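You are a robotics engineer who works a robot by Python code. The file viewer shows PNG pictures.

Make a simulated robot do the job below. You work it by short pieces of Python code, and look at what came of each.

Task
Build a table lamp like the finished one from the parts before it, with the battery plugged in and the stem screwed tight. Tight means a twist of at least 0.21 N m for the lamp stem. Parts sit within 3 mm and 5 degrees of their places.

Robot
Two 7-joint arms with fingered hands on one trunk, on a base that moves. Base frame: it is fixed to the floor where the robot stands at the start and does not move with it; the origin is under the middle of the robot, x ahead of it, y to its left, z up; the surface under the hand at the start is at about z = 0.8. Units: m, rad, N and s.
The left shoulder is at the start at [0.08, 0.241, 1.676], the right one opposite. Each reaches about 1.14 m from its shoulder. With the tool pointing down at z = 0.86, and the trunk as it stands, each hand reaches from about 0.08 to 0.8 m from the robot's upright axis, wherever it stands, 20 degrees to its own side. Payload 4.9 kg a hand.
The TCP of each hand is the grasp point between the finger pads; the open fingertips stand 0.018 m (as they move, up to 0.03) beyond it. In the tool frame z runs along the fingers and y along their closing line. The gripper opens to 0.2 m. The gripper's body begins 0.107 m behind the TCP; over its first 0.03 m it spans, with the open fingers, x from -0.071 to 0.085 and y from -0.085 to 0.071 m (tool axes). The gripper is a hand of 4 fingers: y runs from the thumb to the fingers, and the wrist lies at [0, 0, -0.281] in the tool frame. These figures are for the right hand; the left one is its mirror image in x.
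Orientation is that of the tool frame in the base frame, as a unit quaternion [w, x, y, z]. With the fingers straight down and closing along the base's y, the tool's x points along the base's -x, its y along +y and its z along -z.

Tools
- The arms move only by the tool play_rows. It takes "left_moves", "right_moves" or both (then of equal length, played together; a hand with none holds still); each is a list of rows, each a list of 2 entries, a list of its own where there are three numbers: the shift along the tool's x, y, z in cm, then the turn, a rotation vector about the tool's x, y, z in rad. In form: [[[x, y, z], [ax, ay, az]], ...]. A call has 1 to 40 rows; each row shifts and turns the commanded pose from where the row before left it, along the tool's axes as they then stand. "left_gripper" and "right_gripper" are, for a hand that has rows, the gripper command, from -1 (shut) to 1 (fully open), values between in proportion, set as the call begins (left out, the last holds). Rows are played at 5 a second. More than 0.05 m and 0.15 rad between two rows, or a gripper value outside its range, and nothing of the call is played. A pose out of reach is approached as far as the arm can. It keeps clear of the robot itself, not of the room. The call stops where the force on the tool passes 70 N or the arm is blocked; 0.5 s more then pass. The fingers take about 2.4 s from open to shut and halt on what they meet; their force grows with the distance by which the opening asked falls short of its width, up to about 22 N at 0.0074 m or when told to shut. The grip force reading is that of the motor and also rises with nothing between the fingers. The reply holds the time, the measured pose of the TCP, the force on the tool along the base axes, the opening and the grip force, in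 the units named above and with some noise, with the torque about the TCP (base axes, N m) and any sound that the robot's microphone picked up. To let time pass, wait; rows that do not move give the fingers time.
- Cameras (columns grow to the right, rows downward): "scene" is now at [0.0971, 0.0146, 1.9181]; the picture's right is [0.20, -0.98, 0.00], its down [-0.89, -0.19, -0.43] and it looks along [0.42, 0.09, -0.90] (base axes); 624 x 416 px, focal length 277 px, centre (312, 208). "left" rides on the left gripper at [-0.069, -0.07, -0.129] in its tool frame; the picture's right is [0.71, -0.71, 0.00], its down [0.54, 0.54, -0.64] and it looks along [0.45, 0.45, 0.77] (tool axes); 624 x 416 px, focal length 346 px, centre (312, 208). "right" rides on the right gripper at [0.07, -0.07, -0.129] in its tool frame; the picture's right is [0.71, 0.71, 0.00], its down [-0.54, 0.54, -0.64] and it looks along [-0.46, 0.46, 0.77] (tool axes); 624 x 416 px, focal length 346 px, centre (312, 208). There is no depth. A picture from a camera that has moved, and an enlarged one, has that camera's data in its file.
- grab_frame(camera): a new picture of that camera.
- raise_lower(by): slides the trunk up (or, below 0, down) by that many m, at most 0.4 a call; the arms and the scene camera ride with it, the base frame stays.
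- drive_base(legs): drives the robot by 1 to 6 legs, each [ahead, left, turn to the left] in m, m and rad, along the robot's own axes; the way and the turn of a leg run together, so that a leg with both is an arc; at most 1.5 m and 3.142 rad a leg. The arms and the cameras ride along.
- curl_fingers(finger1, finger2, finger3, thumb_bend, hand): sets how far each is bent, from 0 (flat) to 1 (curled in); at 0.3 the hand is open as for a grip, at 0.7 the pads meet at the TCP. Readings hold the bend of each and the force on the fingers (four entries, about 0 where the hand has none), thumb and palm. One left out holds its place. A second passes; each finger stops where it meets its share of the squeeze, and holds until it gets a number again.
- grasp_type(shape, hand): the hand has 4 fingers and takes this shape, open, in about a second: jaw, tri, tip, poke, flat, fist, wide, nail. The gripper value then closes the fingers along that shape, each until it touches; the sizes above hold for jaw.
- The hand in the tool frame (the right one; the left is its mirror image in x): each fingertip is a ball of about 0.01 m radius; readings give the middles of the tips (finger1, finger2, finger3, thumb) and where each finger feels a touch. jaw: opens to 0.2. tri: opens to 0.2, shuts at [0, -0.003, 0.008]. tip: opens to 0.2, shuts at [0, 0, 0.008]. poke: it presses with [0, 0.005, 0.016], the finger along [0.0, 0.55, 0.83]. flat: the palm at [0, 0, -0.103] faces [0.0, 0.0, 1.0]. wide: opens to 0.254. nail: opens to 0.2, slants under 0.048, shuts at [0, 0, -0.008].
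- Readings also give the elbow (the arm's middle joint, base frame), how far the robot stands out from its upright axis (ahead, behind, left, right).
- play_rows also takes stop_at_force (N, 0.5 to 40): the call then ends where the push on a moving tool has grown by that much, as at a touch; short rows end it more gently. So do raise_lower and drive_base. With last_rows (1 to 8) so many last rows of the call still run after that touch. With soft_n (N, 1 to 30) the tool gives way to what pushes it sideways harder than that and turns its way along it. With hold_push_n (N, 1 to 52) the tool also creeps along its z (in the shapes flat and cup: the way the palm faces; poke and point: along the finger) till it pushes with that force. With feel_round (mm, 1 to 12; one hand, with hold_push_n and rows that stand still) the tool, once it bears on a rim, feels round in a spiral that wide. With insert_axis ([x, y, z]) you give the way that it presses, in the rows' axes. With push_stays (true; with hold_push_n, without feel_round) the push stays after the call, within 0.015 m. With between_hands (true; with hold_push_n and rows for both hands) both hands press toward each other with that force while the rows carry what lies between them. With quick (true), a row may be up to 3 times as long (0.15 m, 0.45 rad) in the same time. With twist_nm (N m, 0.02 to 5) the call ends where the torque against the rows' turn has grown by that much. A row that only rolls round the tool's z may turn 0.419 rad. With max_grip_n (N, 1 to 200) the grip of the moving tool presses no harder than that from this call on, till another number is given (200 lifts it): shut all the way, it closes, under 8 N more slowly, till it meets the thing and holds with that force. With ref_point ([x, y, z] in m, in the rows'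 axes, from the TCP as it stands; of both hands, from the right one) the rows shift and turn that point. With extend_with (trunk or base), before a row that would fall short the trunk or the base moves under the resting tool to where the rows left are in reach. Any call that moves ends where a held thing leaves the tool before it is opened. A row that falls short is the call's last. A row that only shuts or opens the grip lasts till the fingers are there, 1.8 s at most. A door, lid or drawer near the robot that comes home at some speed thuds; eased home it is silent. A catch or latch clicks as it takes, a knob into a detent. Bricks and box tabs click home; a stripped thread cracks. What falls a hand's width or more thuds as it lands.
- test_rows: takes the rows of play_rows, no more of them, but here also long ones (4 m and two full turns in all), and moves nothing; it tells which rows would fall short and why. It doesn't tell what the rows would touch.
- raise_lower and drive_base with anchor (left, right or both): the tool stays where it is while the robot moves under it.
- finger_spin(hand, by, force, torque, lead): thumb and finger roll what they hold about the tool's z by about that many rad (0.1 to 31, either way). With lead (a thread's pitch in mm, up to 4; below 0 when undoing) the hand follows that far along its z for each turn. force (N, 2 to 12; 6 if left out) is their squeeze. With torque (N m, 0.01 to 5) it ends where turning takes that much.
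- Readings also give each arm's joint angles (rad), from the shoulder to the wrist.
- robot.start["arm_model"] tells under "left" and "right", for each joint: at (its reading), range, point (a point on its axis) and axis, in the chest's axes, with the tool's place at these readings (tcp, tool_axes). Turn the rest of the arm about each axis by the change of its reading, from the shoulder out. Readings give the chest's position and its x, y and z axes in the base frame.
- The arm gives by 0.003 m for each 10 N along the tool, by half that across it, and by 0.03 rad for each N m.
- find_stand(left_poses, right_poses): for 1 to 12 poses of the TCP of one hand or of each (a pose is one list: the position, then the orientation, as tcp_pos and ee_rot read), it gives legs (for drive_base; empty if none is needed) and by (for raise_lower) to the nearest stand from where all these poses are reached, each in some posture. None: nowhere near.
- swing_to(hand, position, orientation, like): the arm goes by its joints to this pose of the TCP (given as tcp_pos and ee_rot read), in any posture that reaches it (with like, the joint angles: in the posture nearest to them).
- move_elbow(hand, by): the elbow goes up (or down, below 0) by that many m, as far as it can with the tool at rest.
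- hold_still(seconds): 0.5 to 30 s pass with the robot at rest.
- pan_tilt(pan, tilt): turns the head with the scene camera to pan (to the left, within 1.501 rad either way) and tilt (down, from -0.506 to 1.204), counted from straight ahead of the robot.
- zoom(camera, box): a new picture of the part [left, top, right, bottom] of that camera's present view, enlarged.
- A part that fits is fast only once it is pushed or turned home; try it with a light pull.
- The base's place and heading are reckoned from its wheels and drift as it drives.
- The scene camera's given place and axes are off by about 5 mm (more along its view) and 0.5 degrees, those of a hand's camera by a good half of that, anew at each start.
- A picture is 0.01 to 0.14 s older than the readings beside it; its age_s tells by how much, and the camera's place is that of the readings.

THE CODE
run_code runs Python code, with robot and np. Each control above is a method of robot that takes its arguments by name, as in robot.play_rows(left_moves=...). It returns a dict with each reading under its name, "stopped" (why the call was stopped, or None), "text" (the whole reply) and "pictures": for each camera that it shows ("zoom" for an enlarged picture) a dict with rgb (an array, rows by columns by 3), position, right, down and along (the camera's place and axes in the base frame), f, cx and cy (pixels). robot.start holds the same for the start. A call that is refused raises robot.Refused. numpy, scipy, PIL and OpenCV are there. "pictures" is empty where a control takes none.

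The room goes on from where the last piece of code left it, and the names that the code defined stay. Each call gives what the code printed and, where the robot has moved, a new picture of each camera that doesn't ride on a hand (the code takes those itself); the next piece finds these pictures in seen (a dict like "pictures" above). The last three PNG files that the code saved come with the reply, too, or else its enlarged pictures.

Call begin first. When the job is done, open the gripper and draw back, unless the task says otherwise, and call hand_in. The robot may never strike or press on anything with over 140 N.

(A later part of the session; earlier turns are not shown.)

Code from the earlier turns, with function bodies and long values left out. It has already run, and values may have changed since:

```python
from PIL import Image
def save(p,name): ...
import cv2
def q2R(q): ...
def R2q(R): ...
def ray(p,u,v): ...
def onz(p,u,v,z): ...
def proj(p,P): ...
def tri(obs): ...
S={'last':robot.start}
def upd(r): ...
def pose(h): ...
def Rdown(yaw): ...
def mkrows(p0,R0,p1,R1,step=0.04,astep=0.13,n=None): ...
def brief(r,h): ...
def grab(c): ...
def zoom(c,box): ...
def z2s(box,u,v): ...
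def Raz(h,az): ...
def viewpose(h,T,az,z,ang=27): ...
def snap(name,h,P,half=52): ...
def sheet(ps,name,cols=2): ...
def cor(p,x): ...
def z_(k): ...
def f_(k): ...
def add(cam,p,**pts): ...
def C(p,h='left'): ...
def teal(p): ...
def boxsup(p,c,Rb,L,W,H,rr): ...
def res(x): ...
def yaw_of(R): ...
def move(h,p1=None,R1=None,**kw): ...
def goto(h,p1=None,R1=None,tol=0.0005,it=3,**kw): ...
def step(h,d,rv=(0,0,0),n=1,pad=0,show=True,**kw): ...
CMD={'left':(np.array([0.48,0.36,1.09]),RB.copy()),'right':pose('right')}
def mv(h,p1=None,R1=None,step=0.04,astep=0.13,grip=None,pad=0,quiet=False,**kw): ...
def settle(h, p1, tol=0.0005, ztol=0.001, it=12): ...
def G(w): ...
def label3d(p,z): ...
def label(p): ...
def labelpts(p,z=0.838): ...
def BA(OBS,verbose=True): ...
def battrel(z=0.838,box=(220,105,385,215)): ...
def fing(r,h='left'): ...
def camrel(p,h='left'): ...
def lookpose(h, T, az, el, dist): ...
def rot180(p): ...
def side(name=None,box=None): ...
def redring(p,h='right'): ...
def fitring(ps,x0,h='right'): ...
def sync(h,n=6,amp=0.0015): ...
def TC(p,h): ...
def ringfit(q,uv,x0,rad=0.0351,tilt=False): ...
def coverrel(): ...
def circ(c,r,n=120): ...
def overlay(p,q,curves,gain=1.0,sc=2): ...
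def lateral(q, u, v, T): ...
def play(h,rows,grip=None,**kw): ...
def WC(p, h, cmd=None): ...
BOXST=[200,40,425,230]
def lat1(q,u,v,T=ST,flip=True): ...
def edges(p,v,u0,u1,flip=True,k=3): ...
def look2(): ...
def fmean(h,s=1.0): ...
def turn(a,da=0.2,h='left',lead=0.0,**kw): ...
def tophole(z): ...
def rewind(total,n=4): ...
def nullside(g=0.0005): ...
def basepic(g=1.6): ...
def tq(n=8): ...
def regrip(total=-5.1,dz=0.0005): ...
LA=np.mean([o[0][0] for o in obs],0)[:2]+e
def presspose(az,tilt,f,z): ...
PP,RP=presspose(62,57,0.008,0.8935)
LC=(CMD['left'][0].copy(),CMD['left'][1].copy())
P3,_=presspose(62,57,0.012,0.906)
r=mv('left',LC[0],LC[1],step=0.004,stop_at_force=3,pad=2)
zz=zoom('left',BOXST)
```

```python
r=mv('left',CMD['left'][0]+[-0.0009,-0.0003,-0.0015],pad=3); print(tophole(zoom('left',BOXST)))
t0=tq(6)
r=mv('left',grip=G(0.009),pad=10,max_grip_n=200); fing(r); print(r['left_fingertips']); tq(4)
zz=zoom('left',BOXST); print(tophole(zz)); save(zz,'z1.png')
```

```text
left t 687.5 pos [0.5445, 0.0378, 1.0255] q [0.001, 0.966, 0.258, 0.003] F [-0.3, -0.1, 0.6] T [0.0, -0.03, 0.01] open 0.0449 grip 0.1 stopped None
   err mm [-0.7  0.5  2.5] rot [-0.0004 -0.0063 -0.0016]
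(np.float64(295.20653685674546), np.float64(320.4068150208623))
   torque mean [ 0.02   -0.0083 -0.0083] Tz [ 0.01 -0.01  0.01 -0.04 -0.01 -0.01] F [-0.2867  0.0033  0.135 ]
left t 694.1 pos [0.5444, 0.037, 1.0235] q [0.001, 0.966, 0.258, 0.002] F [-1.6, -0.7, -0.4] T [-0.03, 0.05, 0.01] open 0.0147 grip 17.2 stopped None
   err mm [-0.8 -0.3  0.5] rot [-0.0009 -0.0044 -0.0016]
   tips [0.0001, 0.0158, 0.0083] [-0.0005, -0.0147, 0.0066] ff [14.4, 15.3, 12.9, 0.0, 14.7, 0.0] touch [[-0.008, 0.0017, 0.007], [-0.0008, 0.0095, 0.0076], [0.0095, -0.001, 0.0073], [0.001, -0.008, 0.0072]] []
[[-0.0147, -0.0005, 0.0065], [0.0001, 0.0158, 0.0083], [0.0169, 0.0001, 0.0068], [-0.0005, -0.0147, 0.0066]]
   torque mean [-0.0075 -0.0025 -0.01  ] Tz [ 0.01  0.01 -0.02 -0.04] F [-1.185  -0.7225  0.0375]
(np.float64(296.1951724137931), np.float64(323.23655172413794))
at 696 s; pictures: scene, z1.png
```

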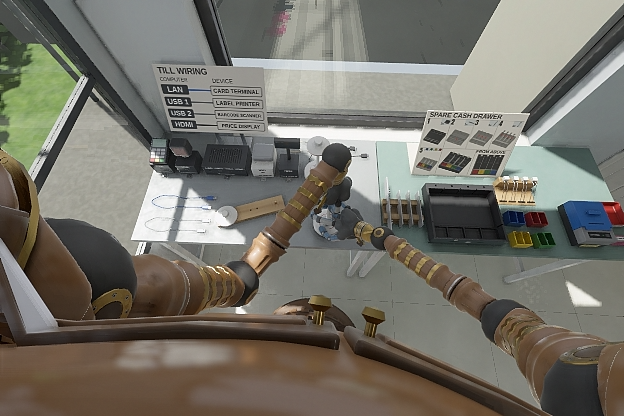

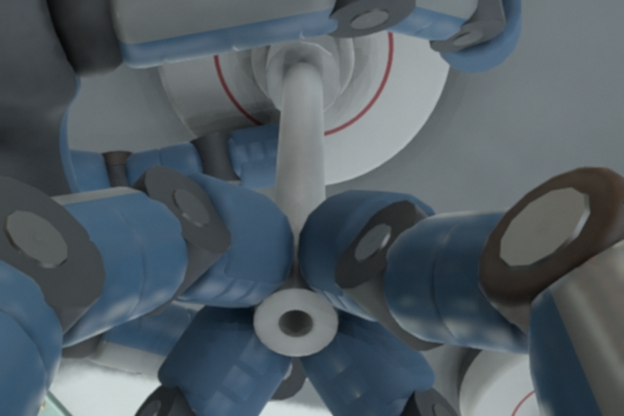

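```python
def tq2(n=5):
    T=[];F=[];TR=[]
    for i in range(n):
        r=upd(robot.hold_still(seconds=0.5)); T.append(r['left_ft_torque']); F.append(r['left_mean force']); TR.append(r['right_ft_torque'])
    T=np.array(T); return T.mean(0),np.mean(F,0),np.mean(TR,0),r
def tighten(nmax,target,da=0.06):
    for i in range(nmax):
        r=play('left',[[[0,0,0],[0,0,da/3]]]*3,twist_nm=0.2); t1=r['left_ft_torque'][2]
        T,F,TR,r2=tq2(); hv=tophole(zoom('left',BOXST)); ff=r2['left_finger forces']
        print('j7',r2['left_joint angles'][6],'Tz now',t1,'mean',T,'F',np.round(F,1),'right Tz',round(TR[2],3),'rF',r2['right_mean force'],'ff',ff,'hole',np.round(hv,1),r['stopped'])
        if T[2]>target or abs(hv[0]-296)>7 or abs(hv[1]-323)>12 or min(ff[0],ff[1],ff[2],ff[4])<6: break
tighten(7,0.29)
save(zoom('left',BOXST),'z1.png')
```

```text
j7 -0.656 Tz now 0.08 mean [-0.03   0.002  0.082] F [-2.  -0.3 -0.2] right Tz -0.062 rF [0.85, -0.15, 24.81] ff [13.8, 16.8, 13.3, 0.0, 16.8, 0.0] hole [295.9 323.5] None
j7 -0.719 Tz now 0.15 mean [-0.026  0.014  0.138] F [-2.6 -0.3 -0.1] right Tz -0.022 rF [0.52, 0.02, 25.88] ff [13.0, 16.4, 12.1, 0.0, 16.9, 0.0] hole [295.9 323.3] None
j7 -0.78 Tz now 0.2 mean [-0.026  0.008  0.164] F [-2.7 -0.1 -0.2] right Tz -0.024 rF [0.66, -0.1, 25.89] ff [14.1, 17.2, 12.3, 0.0, 18.3, 0.0] hole [294.7 323.1] None
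j7 -0.836 Tz now 0.18 mean [-0.018  0.026  0.176] F [-2.7 -0.2  0.1] right Tz -0.136 rF [0.96, -0.7, 25.34] ff [15.8, 17.2, 12.4, 0.1, 18.0, 0.0] hole [294.1 322.7] None
j7 -0.899 Tz now 0.17 mean [-0.038 -0.012  0.188] F [ 0.8 -0.1 -0. ] right Tz 0.028 rF [0.38, -0.73, 26.56] ff [15.2, 15.8, 13.1, 0.0, 17.3, 0.0] hole [293.8 321.4] None
j7 -0.955 Tz now 0.26 mean [-0.038 -0.016  0.232] F [-2.  -0.8  0.1] right Tz -0.078 rF [0.95, 0.06, 25.43] ff [16.6, 18.5, 16.0, 0.0, 18.8, 0.0] hole [294.3 322.6] None
j7 -1.021 Tz now 0.26 mean [-0.022 -0.006  0.172] F [-2.2  0.4  0.9] right Tz -0.06 rF [0.87, -1.22, 26.48] ff [0.0, 13.9, 0.1, 0.0, 0.0, 0.0] hole [282.4 307.7] None
at 721 s; pictures: scene, z1.png
```

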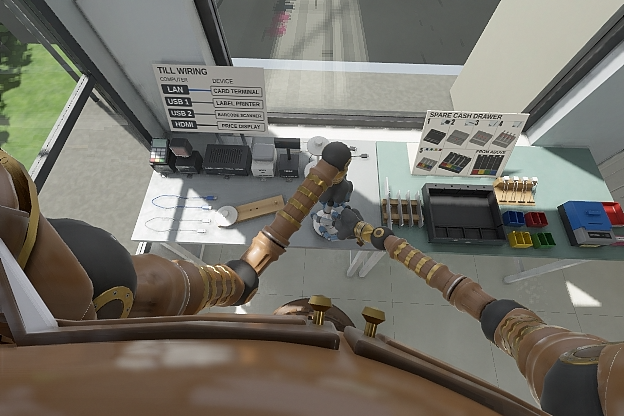

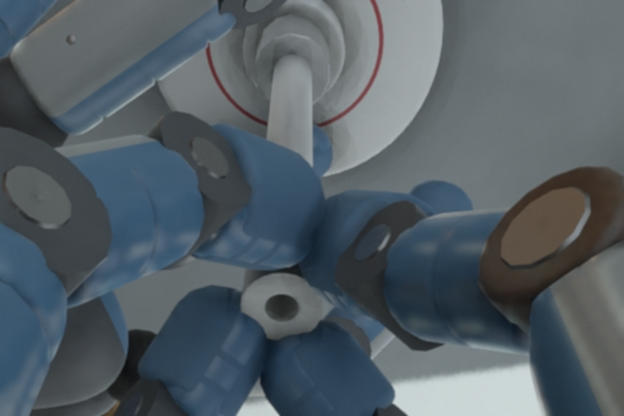

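```python
print(S['last']['left_fingertips'],S['last'].get('left_touch'))
r=mv('left',grip=G(0.02),pad=4); fing(r)
r=mv('left',grip=G(0.045),pad=5); fing(r); print(r['left_fingertips'],r['right_contact_force'])
zz=zoom('left',BOXST); print(tophole(zz))
pr2=grab('right'); u,v=proj(pr2,[LA[0],LA[1],0.865]); BOXN2=[u-66,v-44,u+66,v+44]
sheet([zz,rot180(zoom('right',BOXN2))],'a.png')
```

```text
[[-0.0179, -0.0119, 0.0052], [-0.0046, 0.0177, 0.008], [0.0115, 0.01, 0.005], [0.0008, -0.0153, 0.0074]] [None, [-0.0038, 0.0096, 0.0079], None, None]
  !! off by [0.003  0.0037 0.0153]
left t 723.1 pos [0.5482, 0.041, 1.0383] q [-0.001, 0.999, 0.053, 0.002] F [-2.3, 6.7, 23.0] T [0.07, 0.29, -0.11] open 0.0199 grip 0.0 stopped off
   err mm [ 3.   3.7 15.3] rot [ 0.0022 -0.0039  0.0024]
   tips [0.0005, 0.0194, 0.0082] [0.0006, -0.0199, 0.0088] ff [22.2, 0.1, 0.1, 0.0, 0.0, 0.1] touch [[-0.0121, 0.0002, 0.0137], None, None, None] []
left t 726.3 pos [0.5499, 0.0404, 1.036] q [-0.001, 0.999, 0.053, 0.002] F [-0.4, 0.0, 0.0] T [0.04, -0.02, -0.03] open 0.0448 grip 0.0 stopped None
   err mm [ 1.7 -0.6 -2.3] rot [0. 0. 0.]
   tips [0.0001, 0.032, 0.0078] [-0.0002, -0.0329, 0.0081] ff [0.0, 0.1, 0.1, 0.0, 0.1, 0.0] touch None []
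[[-0.0318, -0.0001, 0.0087], [0.0001, 0.032, 0.0078], [0.032, 0.0002, 0.0078], [-0.0002, -0.0329, 0.0081]] [0.3, -0.8, 26.1]
(np.float64(276.82267441860466), np.float64(283.19767441860466))
at 726 s; pictures: scene, a.png
```

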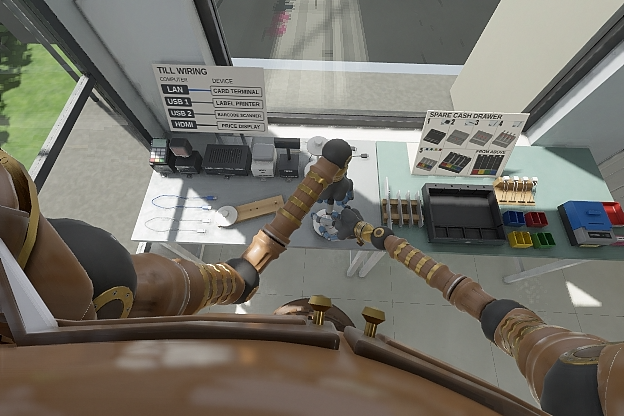

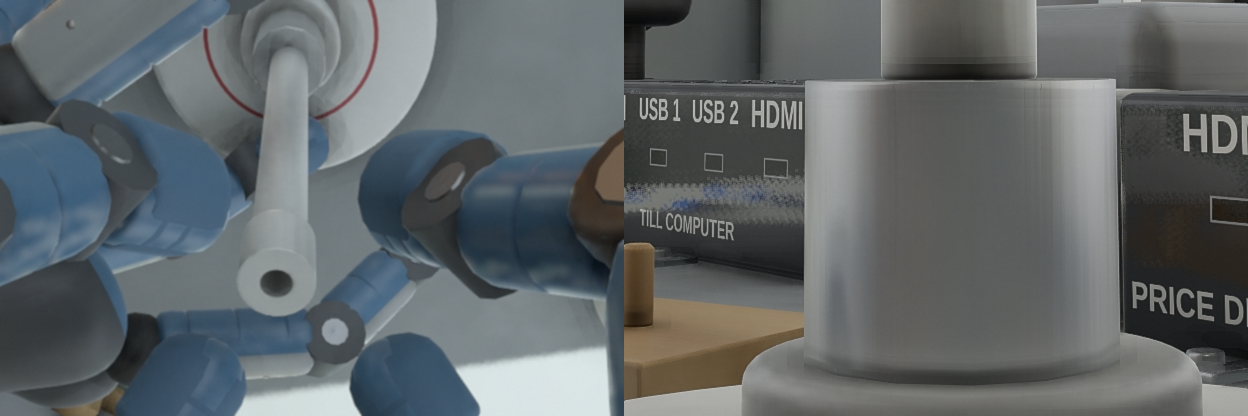

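```python
RT=Rdown(np.radians(-183))
r=mv('left',[LA[0],LA[1],1.10],RT,step=0.015)
r=upd(robot.grasp_type(shape='tip',hand='left'))
r=mv('left',grip=G(0.04),pad=8)
sync('left',6)
r=mv('left',[LA[0],LA[1],1.045],RT,step=0.008,stop_at_force=3)
r=mv('left',[LA[0],LA[1],1.0225],RT,step=0.003,stop_at_force=3,pad=2); print(r['right_contact_force'],r['left_joint angles'])
zz=zoom('left',BOXST); print(tophole(zz))
sheet([zz,grab('left'),zoom('scene',[270,150,405,240]),rot180(grab('right'))],'a.png')
```

```text
!! off by [-0.0044 -0.005  -0.0143]
left t 727.8 pos [0.5411, 0.0317, 1.0857] q [0.003, 1.0, -0.027, 0.0] F [0.0, -0.7, -0.2] T [-0.01, 0.02, -0.02] open 0.0448 grip 0.1 stopped off
   err mm [ -4.4  -5.  -14.3] rot [-0.006   0.0002 -0.0016]
left t 733.1 pos [0.5412, 0.0317, 1.0854] q [0.003, 1.0, -0.026, 0.0] F [0.0, -0.5, -0.8] T [0.01, -0.02, 0.02] open 0.0398 grip 0.0 stopped None
   err mm [ 0.1  0.  -0.3] rot [-0.     0.     0.002]
sync left [ 1.5667  0.3833 -0.4167] sd [0.415  0.8821 0.7819] [-0.      0.      0.0007]
left t 738.9 pos [0.5457, 0.0386, 1.0458] q [-0.003, 1.0, -0.027, -0.002] F [-0.5, 1.2, -0.3] T [0.01, -0.02, -0.04] open 0.0398 grip 0.1 stopped None
   err mm [0.2 1.9 0.8] rot [ 0.0061  0.0038 -0.0016]
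left t 741.1 pos [0.5438, 0.0384, 1.0238] q [-0.003, 1.0, -0.027, -0.001] F [0.5, 0.0, -0.3] T [0.0, -0.01, 0.0] open 0.0398 grip 0.0 stopped None
   err mm [-1.7  1.7  1.3] rot [ 0.006   0.0018 -0.0016]
[0.1, 0.0, 26.3] [-0.14, 0.126, -0.304, 1.691, 0.035, -1.815, -1.175]
(np.float64(297.6627260083449), np.float64(328.52086230876216))
at 741 s; pictures: scene, a.png
```

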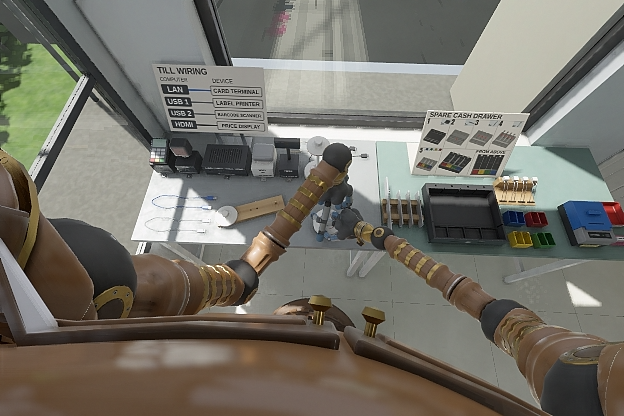

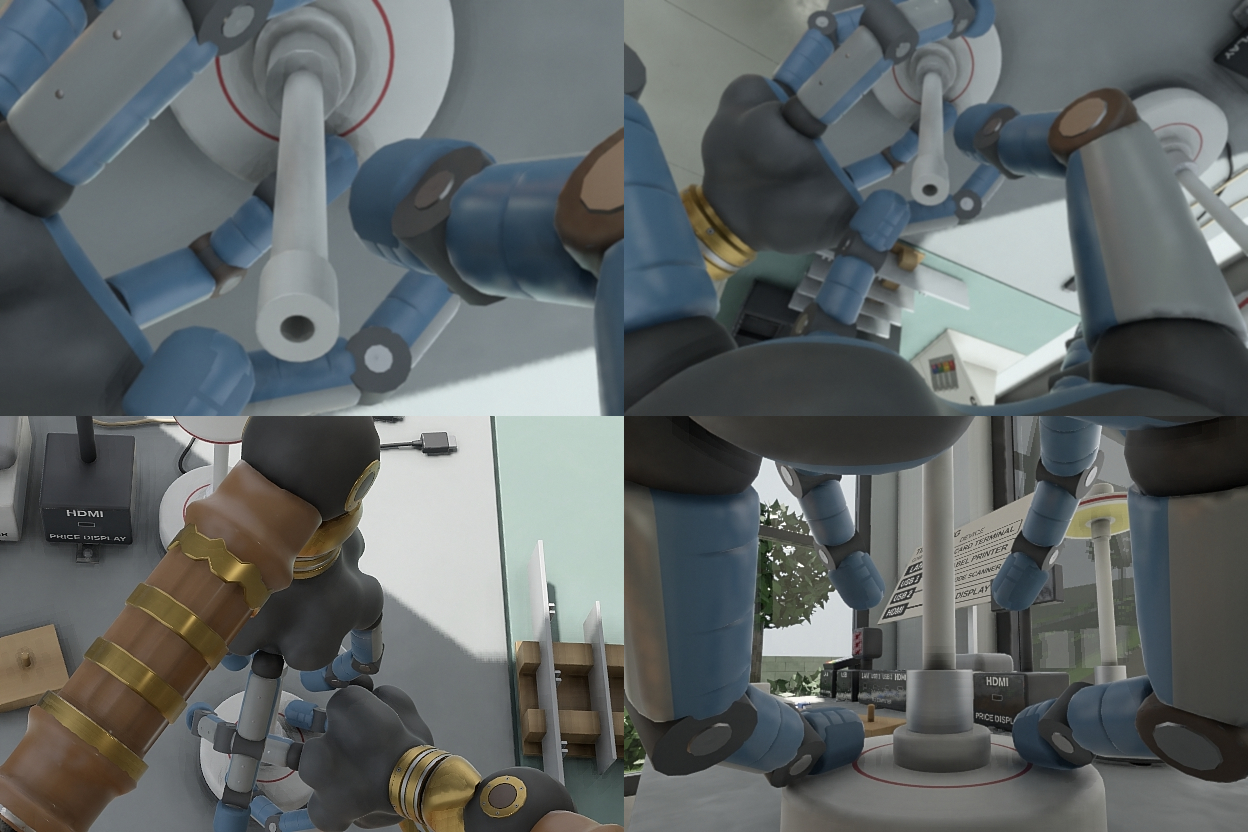

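```python
r=mv('left',grip=G(0.008),pad=10,max_grip_n=200); fing(r); print(r['left_fingertips'])
T,F,TR,r2=tq2(); print(T,F,r2['right_mean force']); h0=tophole(zoom('left',BOXST)); print(h0)
NUT=[(0,rot180(zoom('right',BOXN2)))]
def tighten2(nmax,target,da=0.05):
    for i in range(nmax):
        r=play('left',[[[0,0,0],[0,0,da/3]]]*3,twist_nm=0.2); t1=r['left_ft_torque'][2]
        T,F,TR,r2=tq2(); hv=tophole(zoom('left',BOXST)); ff=r2['left_finger forces']; ft=r2['left_fingertips']
        NUT.append((T[2],rot180(zoom('right',BOXN2))))
        print('j7',r2['left_joint angles'][6],'Tz now',t1,'mean',T,'F',np.round(F,1),'rF',r2['right_mean force'],'ff',ff[1],ff[4],'tips',ft[1],ft[3],'hole',np.round(hv,1),r['stopped'])
        if T[2]>target or abs(hv[0]-h0[0])>7 or abs(hv[1]-h0[1])>10 or min(ff[1],ff[4])<8 or abs(ft[1][0])>0.0035 or abs(ft[3][0])>0.0035: break
tighten2(5,0.29)
sheet([NUT[0][1],NUT[-1][1],np.clip(128+4*(NUT[-1][1].astype(int)-NUT[0][1]),0,255).astype(np.uint8),zoom('left',BOXST)],'a.png')
```

```text
left t 745.0 pos [0.5447, 0.0387, 1.0224] q [-0.003, 1.0, -0.026, -0.001] F [-1.4, -0.2, 0.9] T [0.0, -0.02, 0.01] open 0.0157 grip 22.3 stopped None
   err mm [-0.8  2.  -0.1] rot [0.006  0.0018 0.0004]
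   tips [-0.0004, 0.0157, 0.0068] [-0.0002, -0.0142, 0.0072] ff [0.1, 18.3, 0.0, 0.0, 18.0, 0.0] touch [None, [0.0004, 0.0092, 0.0075], None, [0.0018, -0.0081, 0.0079]] []
[[-0.1209, 0.0004, 0.0054], [-0.0004, 0.0157, 0.0068], [0.1203, -0.0002, 0.0051], [-0.0002, -0.0142, 0.0072]]
[-0.014 -0.     0.054] [-1.442 -0.416  0.122] [0.17, -0.47, 26.07]
(np.float64(297.22677595628414), np.float64(329.85792349726773))
j7 -1.223 Tz now 0.06 mean [0.012 0.028 0.096] F [-2.8  2.  -0.1] rF [0.23, -0.78, 26.07] ff 17.0 18.8 tips [-0.0004, 0.0157, 0.0068] [-0.0004, -0.0148, 0.0063] hole [299.5 328.6] None
j7 -1.269 Tz now 0.1 mean [0.028 0.01  0.092] F [-2.6  1.5 -0.1] rF [0.34, -0.04, 26.07] ff 17.2 19.2 tips [-0.0011, 0.0162, 0.0072] [-0.0004, -0.0148, 0.0063] hole [300.  329.3] None
j7 -1.319 Tz now 0.1 mean [0.02  0.05  0.122] F [-4.1  2.1  0.1] rF [0.38, -0.61, 25.75] ff 17.8 20.9 tips [-0.0011, 0.0162, 0.0072] [-0.0004, -0.0148, 0.0063] hole [300.9 330.4] None
j7 -1.372 Tz now 0.1 mean [0.02  0.032 0.026] F [-6.   2.1 -0.1] rF [0.44, -0.74, 25.33] ff 18.3 17.8 tips [-0.0036, 0.0147, 0.0065] [0.0012, -0.014, 0.0065] hole [305.2 335.1] None
at 762 s; pictures: scene, a.png
```

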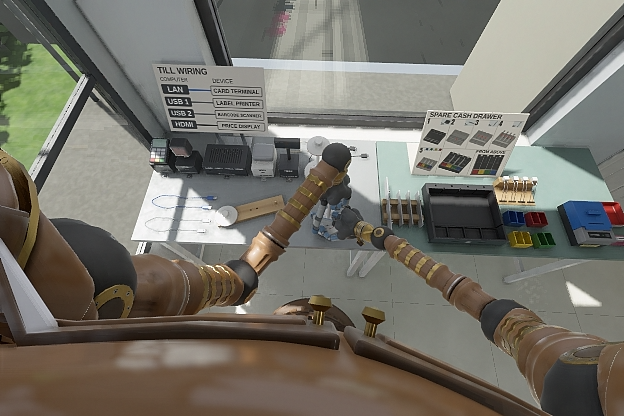

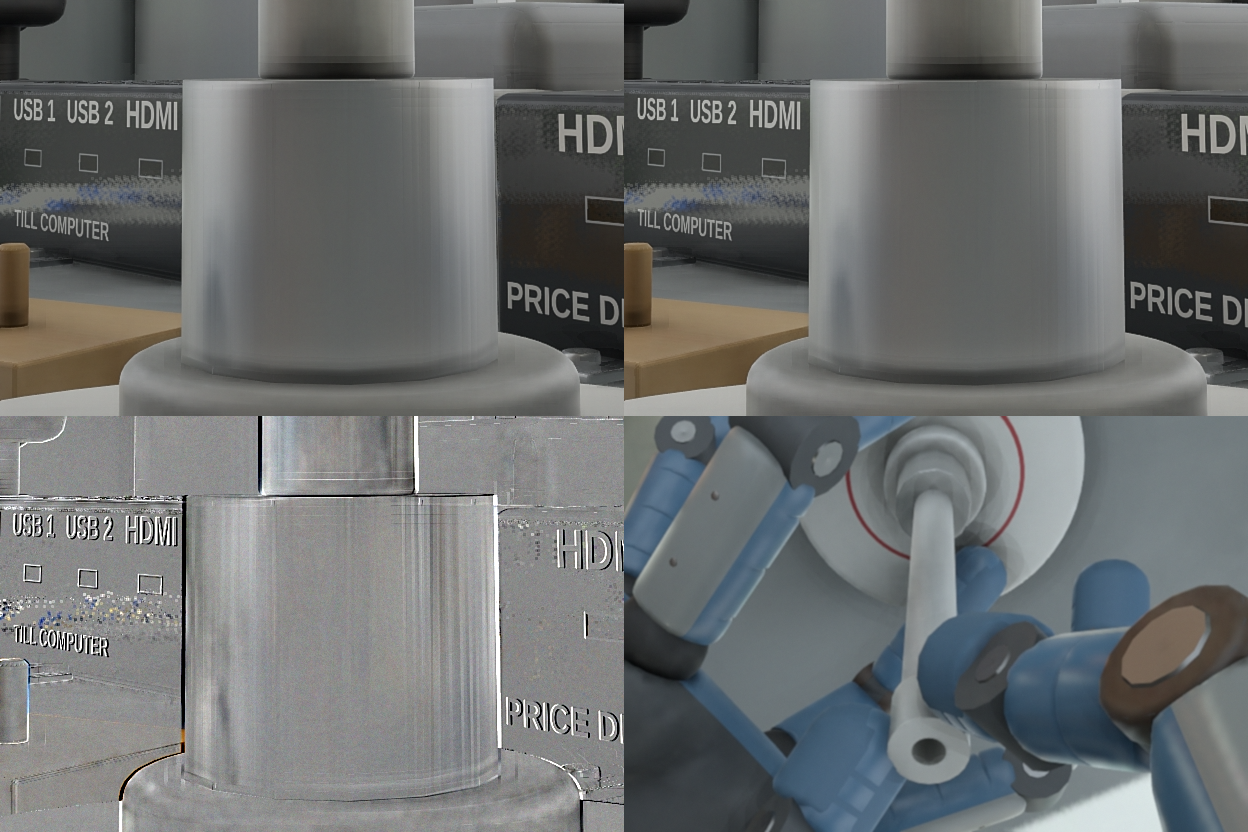

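```python
r=play('left',[[[0,0,0],[0,0,-0.02]]]*3); fing(r)
r=mv('left',grip=G(0.022),pad=4); fing(r)
r=mv('left',grip=G(0.045),pad=4); fing(r); print(r['right_contact_force'])
r=mv('left',CMD['left'][0]+[0,0,0.07],step=0.015)
NUT0=rot180(zoom('right',BOXN2)); sheet([NUT0,grab('left')],'a.png')
```

```text
tips [-0.0036, 0.0147, 0.0065] [0.0012, -0.014, 0.0065] ff [0.0, 19.2, 0.0, 0.1, 16.7, 0.0] touch [None, [-0.0003, 0.0079, 0.0059], None, [0.0015, -0.0069, 0.0056]] []
left t 765.7 pos [0.5432, 0.0369, 1.0223] q [-0.002, 0.995, -0.1, -0.003] F [-1.0, -0.8, 0.4] T [-0.01, 0.02, -0.01] open 0.0211 grip 0.1 stopped None
   err mm [-2.3  0.2 -0.2] rot [ 0.0046  0.0056 -0.008 ]
   tips [-0.0011, 0.017, 0.0071] [0.0, -0.016, 0.0063] ff [0.0, 1.5, 0.1, 0.0, 0.6, 0.0] touch [None, [0.0019, 0.0094, 0.0069], None, [0.0013, -0.0078, 0.0059]] []
left t 767.6 pos [0.5419, 0.0382, 1.0234] q [-0.002, 0.995, -0.1, -0.003] F [-0.1, 0.0, -0.5] T [-0.01, -0.02, 0.0] open 0.0447 grip 0.1 stopped None
   err mm [-3.6  1.5  0.9] rot [ 0.0046  0.0056 -0.008 ]
   tips [-0.0002, 0.0335, 0.0076] [0.0002, -0.0312, 0.0074] ff [0.0, 0.0, 0.0, 0.1, 0.0, 0.0] touch None []
[0.9, -1.7, 25.9]
left t 769.1 pos [0.5439, 0.0366, 1.0931] q [-0.002, 0.995, -0.097, 0.0] F [-0.6, 0.3, 0.5] T [-0.03, -0.01, 0.02] open 0.0447 grip 0.0 stopped None
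   err mm [-1.6 -0.1  0.6] rot [ 0.004  -0.0004 -0.002 ]
at 769 s; pictures: scene, a.png
```

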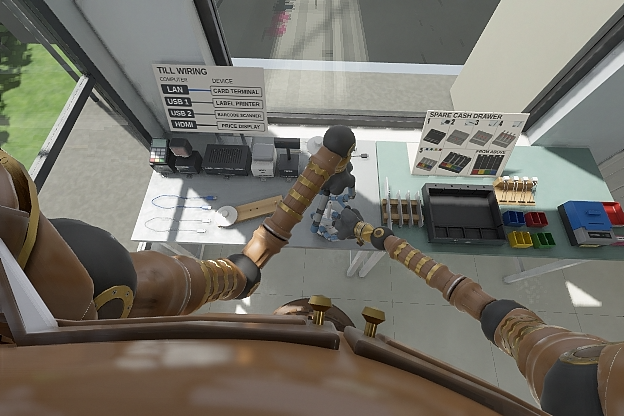

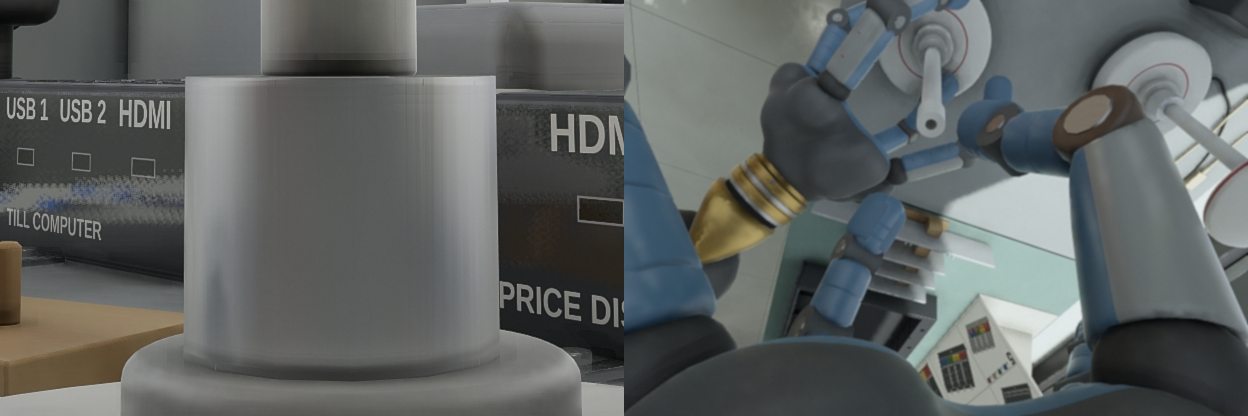

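```python
RT=Rdown(np.radians(-150))
r=mv('left',[LA[0],LA[1],1.10],RT,step=0.015)
r=upd(robot.grasp_type(shape='jaw',hand='left'))
r=mv('left',grip=G(0.04),pad=8)
sync('left',6)
r=mv('left',[LA[0],LA[1],1.045],RT,step=0.008,stop_at_force=3)
r=mv('left',[LA[0],LA[1],1.0215],RT,step=0.003,stop_at_force=3,pad=2)
def center(vt,it=3):
    for i in range(it):
        zz=zoom('left',BOXST); hv=tophole(zz); du,dv=hv[0]-297,hv[1]-vt; print('hole',hv)
        if abs(du)<2.2 and abs(dv)<2.2: break
        R=CMD['left'][1]; d=R@(np.array([0.707,-0.707,0])*du*0.000165+np.array([0.707,0.707,0])*dv*0.00021)
        mv('left',CMD['left'][0]+d,pad=3,quiet=True)
center(331)
r=mv('left',grip=G(0.008),pad=10,max_grip_n=22); fing(r); print(r['left_fingertips'])
T,F,TR,r2=tq2(); print(T,F,r2['right_mean force']); h0=tophole(zoom('left',BOXST)); print(h0)
save(zoom('left',BOXST),'z1.png')
```

```text
left t 770.6 pos [0.5451, 0.0369, 1.1008] q [-0.002, 0.966, 0.258, 0.002] F [0.2, 0.4, -0.4] T [0.02, -0.04, -0.03] open 0.0447 grip 0.0 stopped None
   err mm [-0.4  0.2  0.8] rot [ 0.0049 -0.0028 -0.0016]
left t 776.1 pos [0.5452, 0.037, 1.1007] q [-0.002, 0.967, 0.255, 0.0] F [-0.3, -0.4, -0.3] T [-0.02, 0.0, -0.01] open 0.0395 grip 0.0 stopped None
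   err mm [-0.3  0.3  0.7] rot [ 0.0039  0.001  -0.0079]
sync left [-0.6974  0.3127  0.4667] sd [0.7819 0.4525 0.4497] [ 0.0039  0.001  -0.0079]
left t 782.4 pos [0.5468, 0.0379, 1.0448] q [0.0, 0.966, 0.26, -0.002] F [0.4, 0.9, 0.2] T [-0.01, -0.01, -0.02] open 0.0395 grip 0.0 stopped None
   err mm [ 1.3  1.2 -0.2] rot [-0.001   0.0039  0.0022]
left t 784.9 pos [0.5464, 0.0373, 1.0222] q [0.001, 0.966, 0.26, -0.002] F [0.2, 0.7, -0.6] T [0.0, 0.01, 0.0] open 0.0395 grip 0.1 stopped None
   err mm [0.9 0.6 0.7] rot [-0.003   0.0033  0.0022]
hole (np.float64(290.6978171896317), np.float64(328.96111869031375))
hole (np.float64(291.9334239130435), np.float64(331.4986413043478))
hole (np.float64(297.3503401360544), np.float64(332.4020408163265))
left t 790.6 pos [0.5446, 0.0351, 1.0208] q [0.0, 0.966, 0.26, -0.002] F [-1.1, 0.5, -2.5] T [-0.02, 0.01, -0.02] open 0.0152 grip 22.2 stopped None
   err mm [-0.1  0.1 -0.7] rot [-0.001   0.0039  0.0022]
   tips [-0.0001, 0.0162, 0.0066] [-0.0005, -0.0157, 0.0072] ff [13.0, 12.4, 13.4, 0.0, 13.1, 0.0] touch [[-0.0081, 0.0007, 0.0066], [-0.0007, 0.0094, 0.0065], [0.0103, -0.0009, 0.0073], [0.0011, -0.0081, 0.0069]] []
[[-0.015, -0.0004, 0.0068], [-0.0001, 0.0162, 0.0066], [0.0158, -0.0004, 0.0064], [-0.0005, -0.0157, 0.0072]]
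[ 0.     0.008 -0.012] [-1.818 -0.142 -3.46 ] [1.1, -0.64, 26.91]
(np.float64(297.28162450066577), np.float64(333.80226364846874))
at 793 s; pictures: scene, z1.png
```

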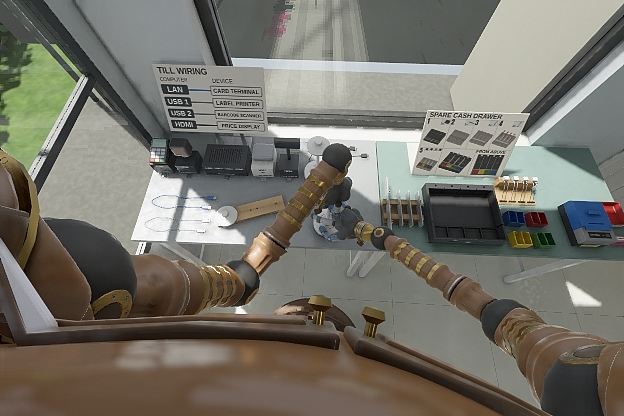

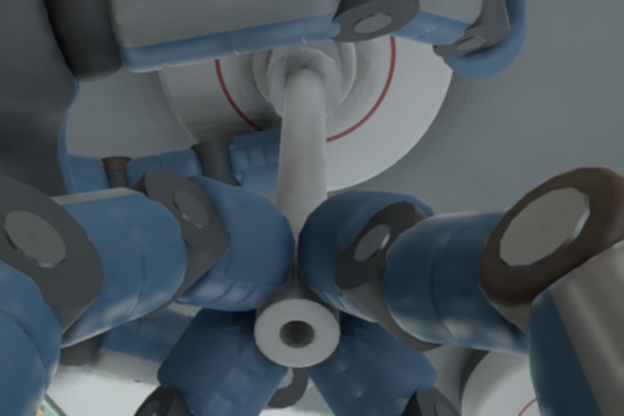

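```python
NUT=[(0,rot180(zoom('right',BOXN2)))]
def tighten3(nmax,target,da=0.04,lim=0.0026):
    for i in range(nmax):
        r=play('left',[[[0,0,0],[0,0,da/2]]]*2,twist_nm=0.2); t1=r['left_ft_torque'][2]
        T,F,TR,r2=tq2(6); hv=tophole(zoom('left',BOXST)); ff=r2['left_finger forces']; ft=r2['left_fingertips']
        NUT.append((T[2],rot180(zoom('right',BOXN2)))); side_=[ft[0][1],ft[1][0],ft[2][1],ft[3][0]]
        print('j7',r2['left_joint angles'][6],'Tz now',t1,'mean',T,'F',np.round(F,1),'ff',ff,'side',side_,'hole',np.round(hv,1),r['stopped'])
        if T[2]>target or abs(hv[0]-h0[0])>6 or abs(hv[1]-h0[1])>9 or min(ff[0],ff[1],ff[2],ff[4])<6 or np.abs(side_).max()>lim: break
tighten3(7,0.235)
def strip(im): 
    g=im.astype(float); a=g[345:395,170:510]; b=g[70:100,170:510]; s=np.vstack([b,a]); s=np.clip((s-60)*2.2,0,255).astype(np.uint8); return cv2.resize(s,None,fx=3,fy=2,interpolation=cv2.INTER_CUBIC)
Image.fromarray(np.vstack([strip(x[1]) for x in NUT])).save('a.png')
```

```text
j7 -0.632 Tz now 0.02 mean [ 0.025  0.01  -0.   ] F [-2.1  2.1 -3.4] ff [17.0, 16.9, 18.5, 0.0, 19.3, 0.1] side [0.0, 0.0002, -0.0004, -0.0005] hole [298.7 334. ] None
j7 -0.674 Tz now 0.07 mean [0.0083 0.0233 0.075 ] F [-2.4  0.6 -3.8] ff [16.7, 18.0, 19.7, 0.0, 20.7, 0.0] side [0.0, 0.0002, 0.0007, -0.0005] hole [298.  334.3] None
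j7 -0.714 Tz now 0.11 mean [-0.0083 -0.0133  0.1333] F [ 2.1  0.4 -3.9] ff [14.4, 18.7, 21.4, 0.0, 20.3, 0.1] side [-0.0003, 0.0002, 0.0007, -0.0005] hole [298.2 335.5] None
j7 -0.752 Tz now 0.18 mean [-0.015   0.0133  0.2083] F [-1.8  0.1 -3.7] ff [15.0, 18.6, 19.8, 0.0, 21.2, 0.0] side [-0.0006, 0.0002, 0.0007, -0.0005] hole [297.8 334.8] None
j7 -0.787 Tz now 0.19 mean [ 0.0083 -0.0083  0.2417] F [ 1.5  1.6 -3.6] ff [13.8, 18.3, 21.6, 0.0, 20.9, 0.0] side [-0.0006, 0.0002, 0.0007, -0.0005] hole [298.2 335.7] None
at 812 s; pictures: scene, a.png
```

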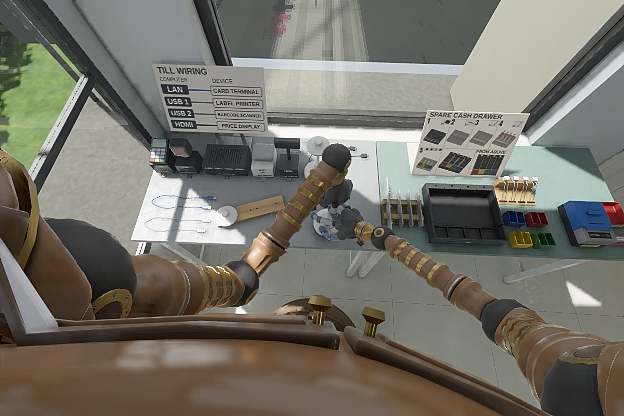

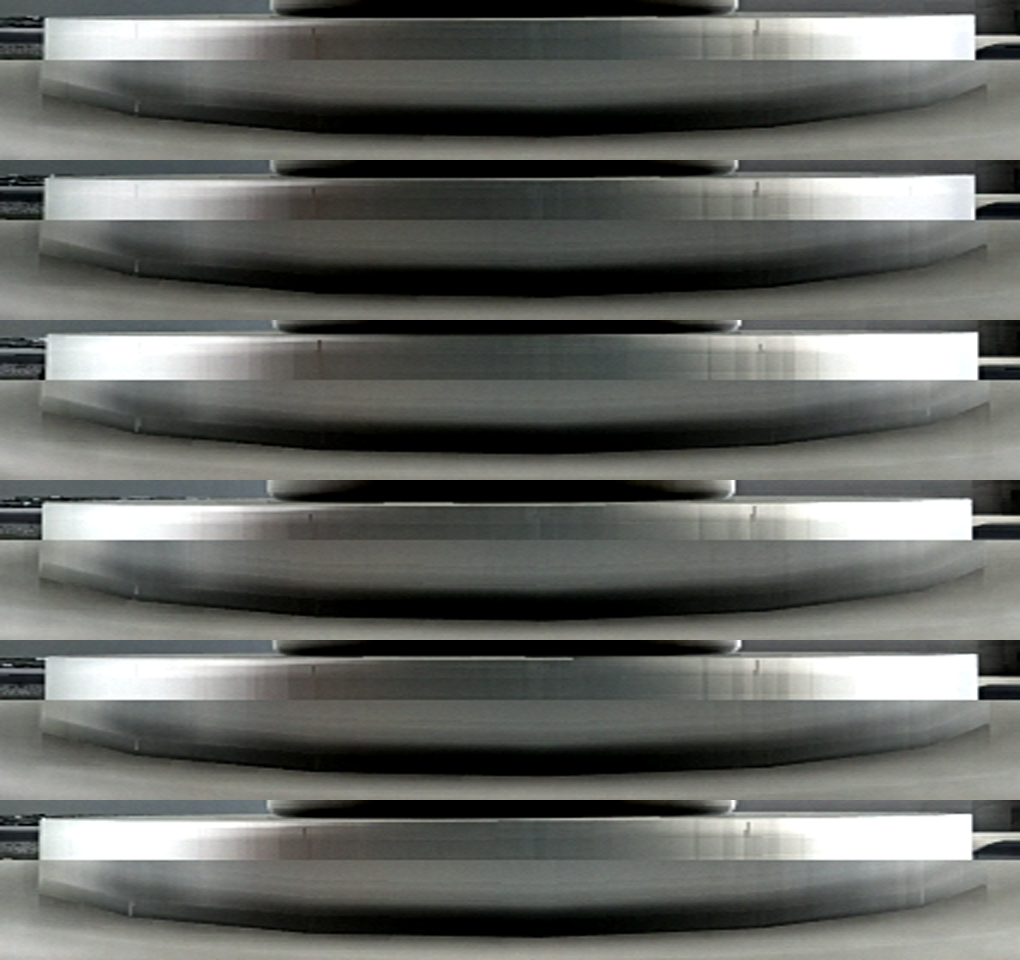

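```python
tighten3(6,0.285,da=0.035,lim=0.002)
Image.fromarray(np.vstack([strip(x[1]) for x in [NUT[0]]+NUT[5:]])).save('a.png')
```

```text
j7 -0.826 Tz now 0.21 mean [0.0117 0.015  0.2133] F [-1.4  3.  -3. ] ff [15.1, 17.0, 19.2, 0.0, 21.5, 0.1] side [-0.0006, 0.0002, 0.0007, -0.0005] hole [297.7 334.2] None
j7 -0.862 Tz now 0.25 mean [ 0.0067 -0.0033  0.2017] F [ 0.1  3.6 -5.4] ff [13.6, 17.3, 22.0, 0.1, 20.7, 0.1] side [-0.0006, -0.0002, 0.0007, -0.0005] hole [298.9 334.1] None
j7 -0.892 Tz now 0.22 mean [-0.005  0.025  0.19 ] F [-1.9  3.7 -3.2] ff [13.7, 18.3, 22.1, 0.0, 21.3, 0.0] side [-0.0006, -0.0007, 0.0007, -0.0005] hole [299.1 334. ] None
j7 -0.927 Tz now 0.19 mean [0.005  0.0433 0.1883] F [-3.4  3.3 -3. ] ff [14.8, 18.5, 21.9, 0.0, 21.3, 0.1] side [-0.0006, -0.0007, 0.0004, -0.0005] hole [298.9 333.8] None
j7 -0.962 Tz now 0.22 mean [0.0217 0.0433 0.205 ] F [-1.4  3.8 -3. ] ff [16.1, 17.4, 21.5, 0.1, 20.5, 0.0] side [-0.0006, -0.0006, 0.0004, -0.0005] hole [298.1 333. ] None
j7 -1.0 Tz now 0.19 mean [-0.005   0.0083  0.2517] F [ 0.8  4.3 -3.6] ff [16.0, 17.1, 22.8, 0.0, 20.2, 0.0] side [-0.0006, -0.0006, 0.0004, -0.0005] hole [297.5 333. ] None
at 836 s; pictures: scene, a.png
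```

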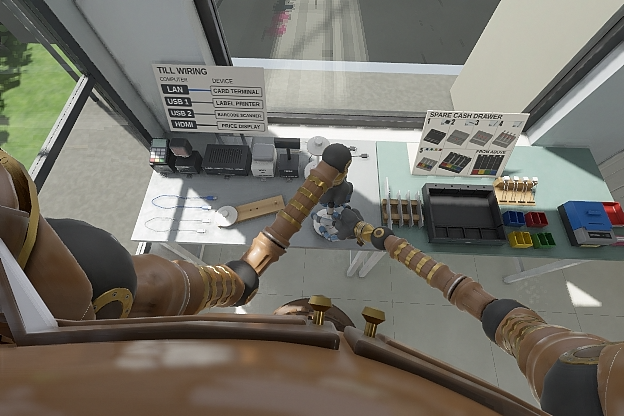

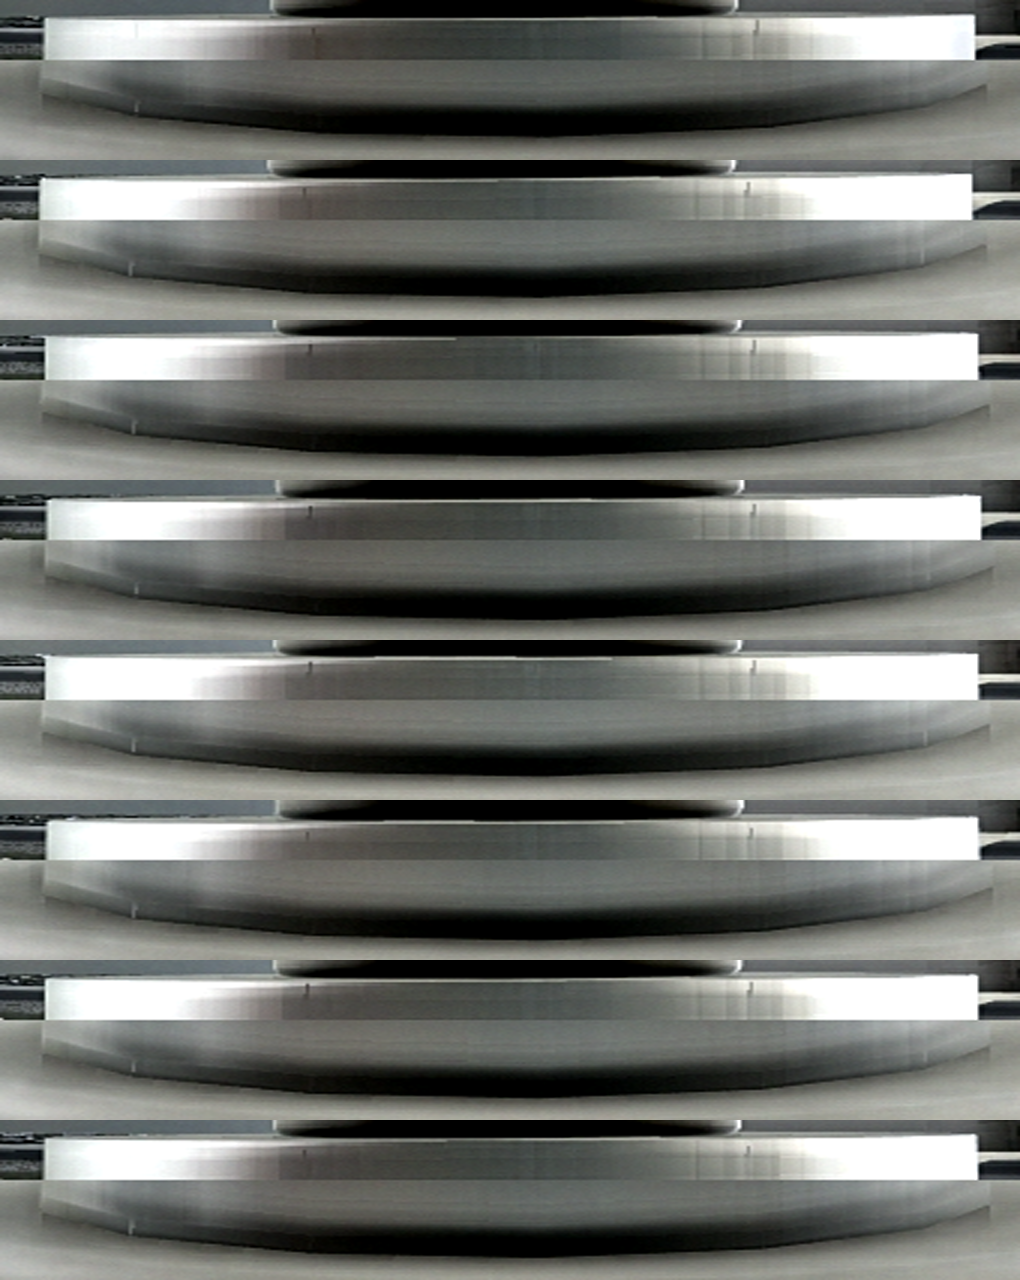

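```python
for i in range(5):
    r=play('left',[[[0,0,0],[0,0,-0.015]]]*2); T,F,TR,r2=tq2(3); print(T,F)
    if T[2]<0.06: break
r=mv('left',grip=G(0.02),pad=4); fing(r)
r=mv('left',grip=G(0.045),pad=4); fing(r)
r=mv('right',CMD['right'][0]+[0,0,0.022],step=0.002); fing(r,'right')
Pb,_=presspose(62,57,-0.14,0.925)
r=mv('right',Pb,RP,step=0.01,stop_at_force=4)
ppR2,RR2=lookpose('right',[LA[0],LA[1],0.885],62,8,0.42)
r=mv('right',ppR2+[0,0,0.03],RR2,step=0.02); r=mv('right',ppR2,RR2,step=0.01,pad=2)
pr=grab('right'); u,v=proj(pr,[LA[0],LA[1],0.832]); BOXB=[u-66,v-44,u+66,v+44]
u,v=proj(pr,[LA[0]+0.03,LA[1],0.935]); BOXT=[u-165,v-110,u+165,v+110]
sheet([basepic(),rot180(zoom('right',BOXT)),zoom('left',BOXST)],'a.png')
```

```text
[0.01   0.01   0.1933] [ 0.0267  2.8167 -3.47  ]
[0.0167 0.03   0.16  ] [-0.5833  2.9833 -3.58  ]
[0.0267 0.     0.0967] [ 0.7867  3.4767 -3.3367]
[-0.01    0.0233  0.0533] [-1.3267  2.5633 -3.68  ]
left t 848.5 pos [0.5457, 0.0366, 1.0203] q [0.001, 0.993, 0.119, 0.001] F [-1.2, 0.8, 1.6] T [0.01, -0.03, -0.02] open 0.0207 grip 0.1 stopped None
   err mm [ 1.   1.6 -1.2] rot [-0.0018 -0.0022  0.0049]
   tips [0.0002, 0.0183, 0.0069] [0.0004, -0.0175, 0.0065] ff [0.8, 1.1, 1.0, 0.0, 1.1, 0.0] touch [[-0.0079, -0.0012, 0.0068], [0.0008, 0.0094, 0.0072], [0.0088, 0.001, 0.0071], [-0.0003, -0.0083, 0.0056]] []
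left t 850.1 pos [0.5458, 0.0366, 1.0199] q [0.001, 0.993, 0.119, 0.001] F [0.5, 0.3, -0.2] T [0.02, 0.0, 0.0] open 0.0462 grip 0.0 stopped None
   err mm [ 1.1  1.6 -1.6] rot [-0.0018 -0.0022  0.0049]
   tips [-0.0005, 0.0329, 0.0079] [0.0, -0.0327, 0.008] ff [0.0, 0.0, 0.0, 0.0, 0.1, 0.0] touch None []
right t 852.9 pos [0.5508, 0.0473, 0.9052] q [0.283, -0.132, 0.868, 0.385] F [-0.5, 0.1, 0.3] T [-0.01, -0.02, -0.03] open 0.095 grip 0.0 stopped None
   err mm [-0.3  0.  -0.8] rot [ 0.002  -0.0005  0.0054]
   tips [0.0, 0.0575, 0.0077] [0.0003, -0.0565, 0.0076] ff [0.1, 0.0, 0.0, 0.0, 0.0, 0.0] touch None []
right t 859.4 pos [0.4808, -0.0863, 0.9236] q [0.284, -0.132, 0.867, 0.386] F [0.3, -0.1, -0.4] T [-0.01, 0.01, 0.0] open 0.095 grip 0.0 stopped None
   err mm [ 1.   0.6 -1.4] rot [ 0.0047 -0.0025  0.0055]
right t 861.4 pos [0.4266, -0.1895, 0.9413] q [0.213, -0.14, 0.923, 0.288] F [-0.6, 0.6, 0.2] T [-0.03, -0.02, -0.02] open 0.0951 grip 0.1 stopped None
   err mm [ 1.4  0.  -2.3] rot [-0.0009 -0.001   0.0039]
right t 862.6 pos [0.4258, -0.1881, 0.9126] q [0.213, -0.14, 0.923, 0.289] F [0.0, -0.4, -0.3] T [-0.02, -0.01, 0.06] open 0.0951 grip 0.0 stopped None
   err mm [ 0.6  1.4 -1. ] rot [ 0.001  -0.0007  0.0043]
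at 863 s; pictures: scene, a.png
```

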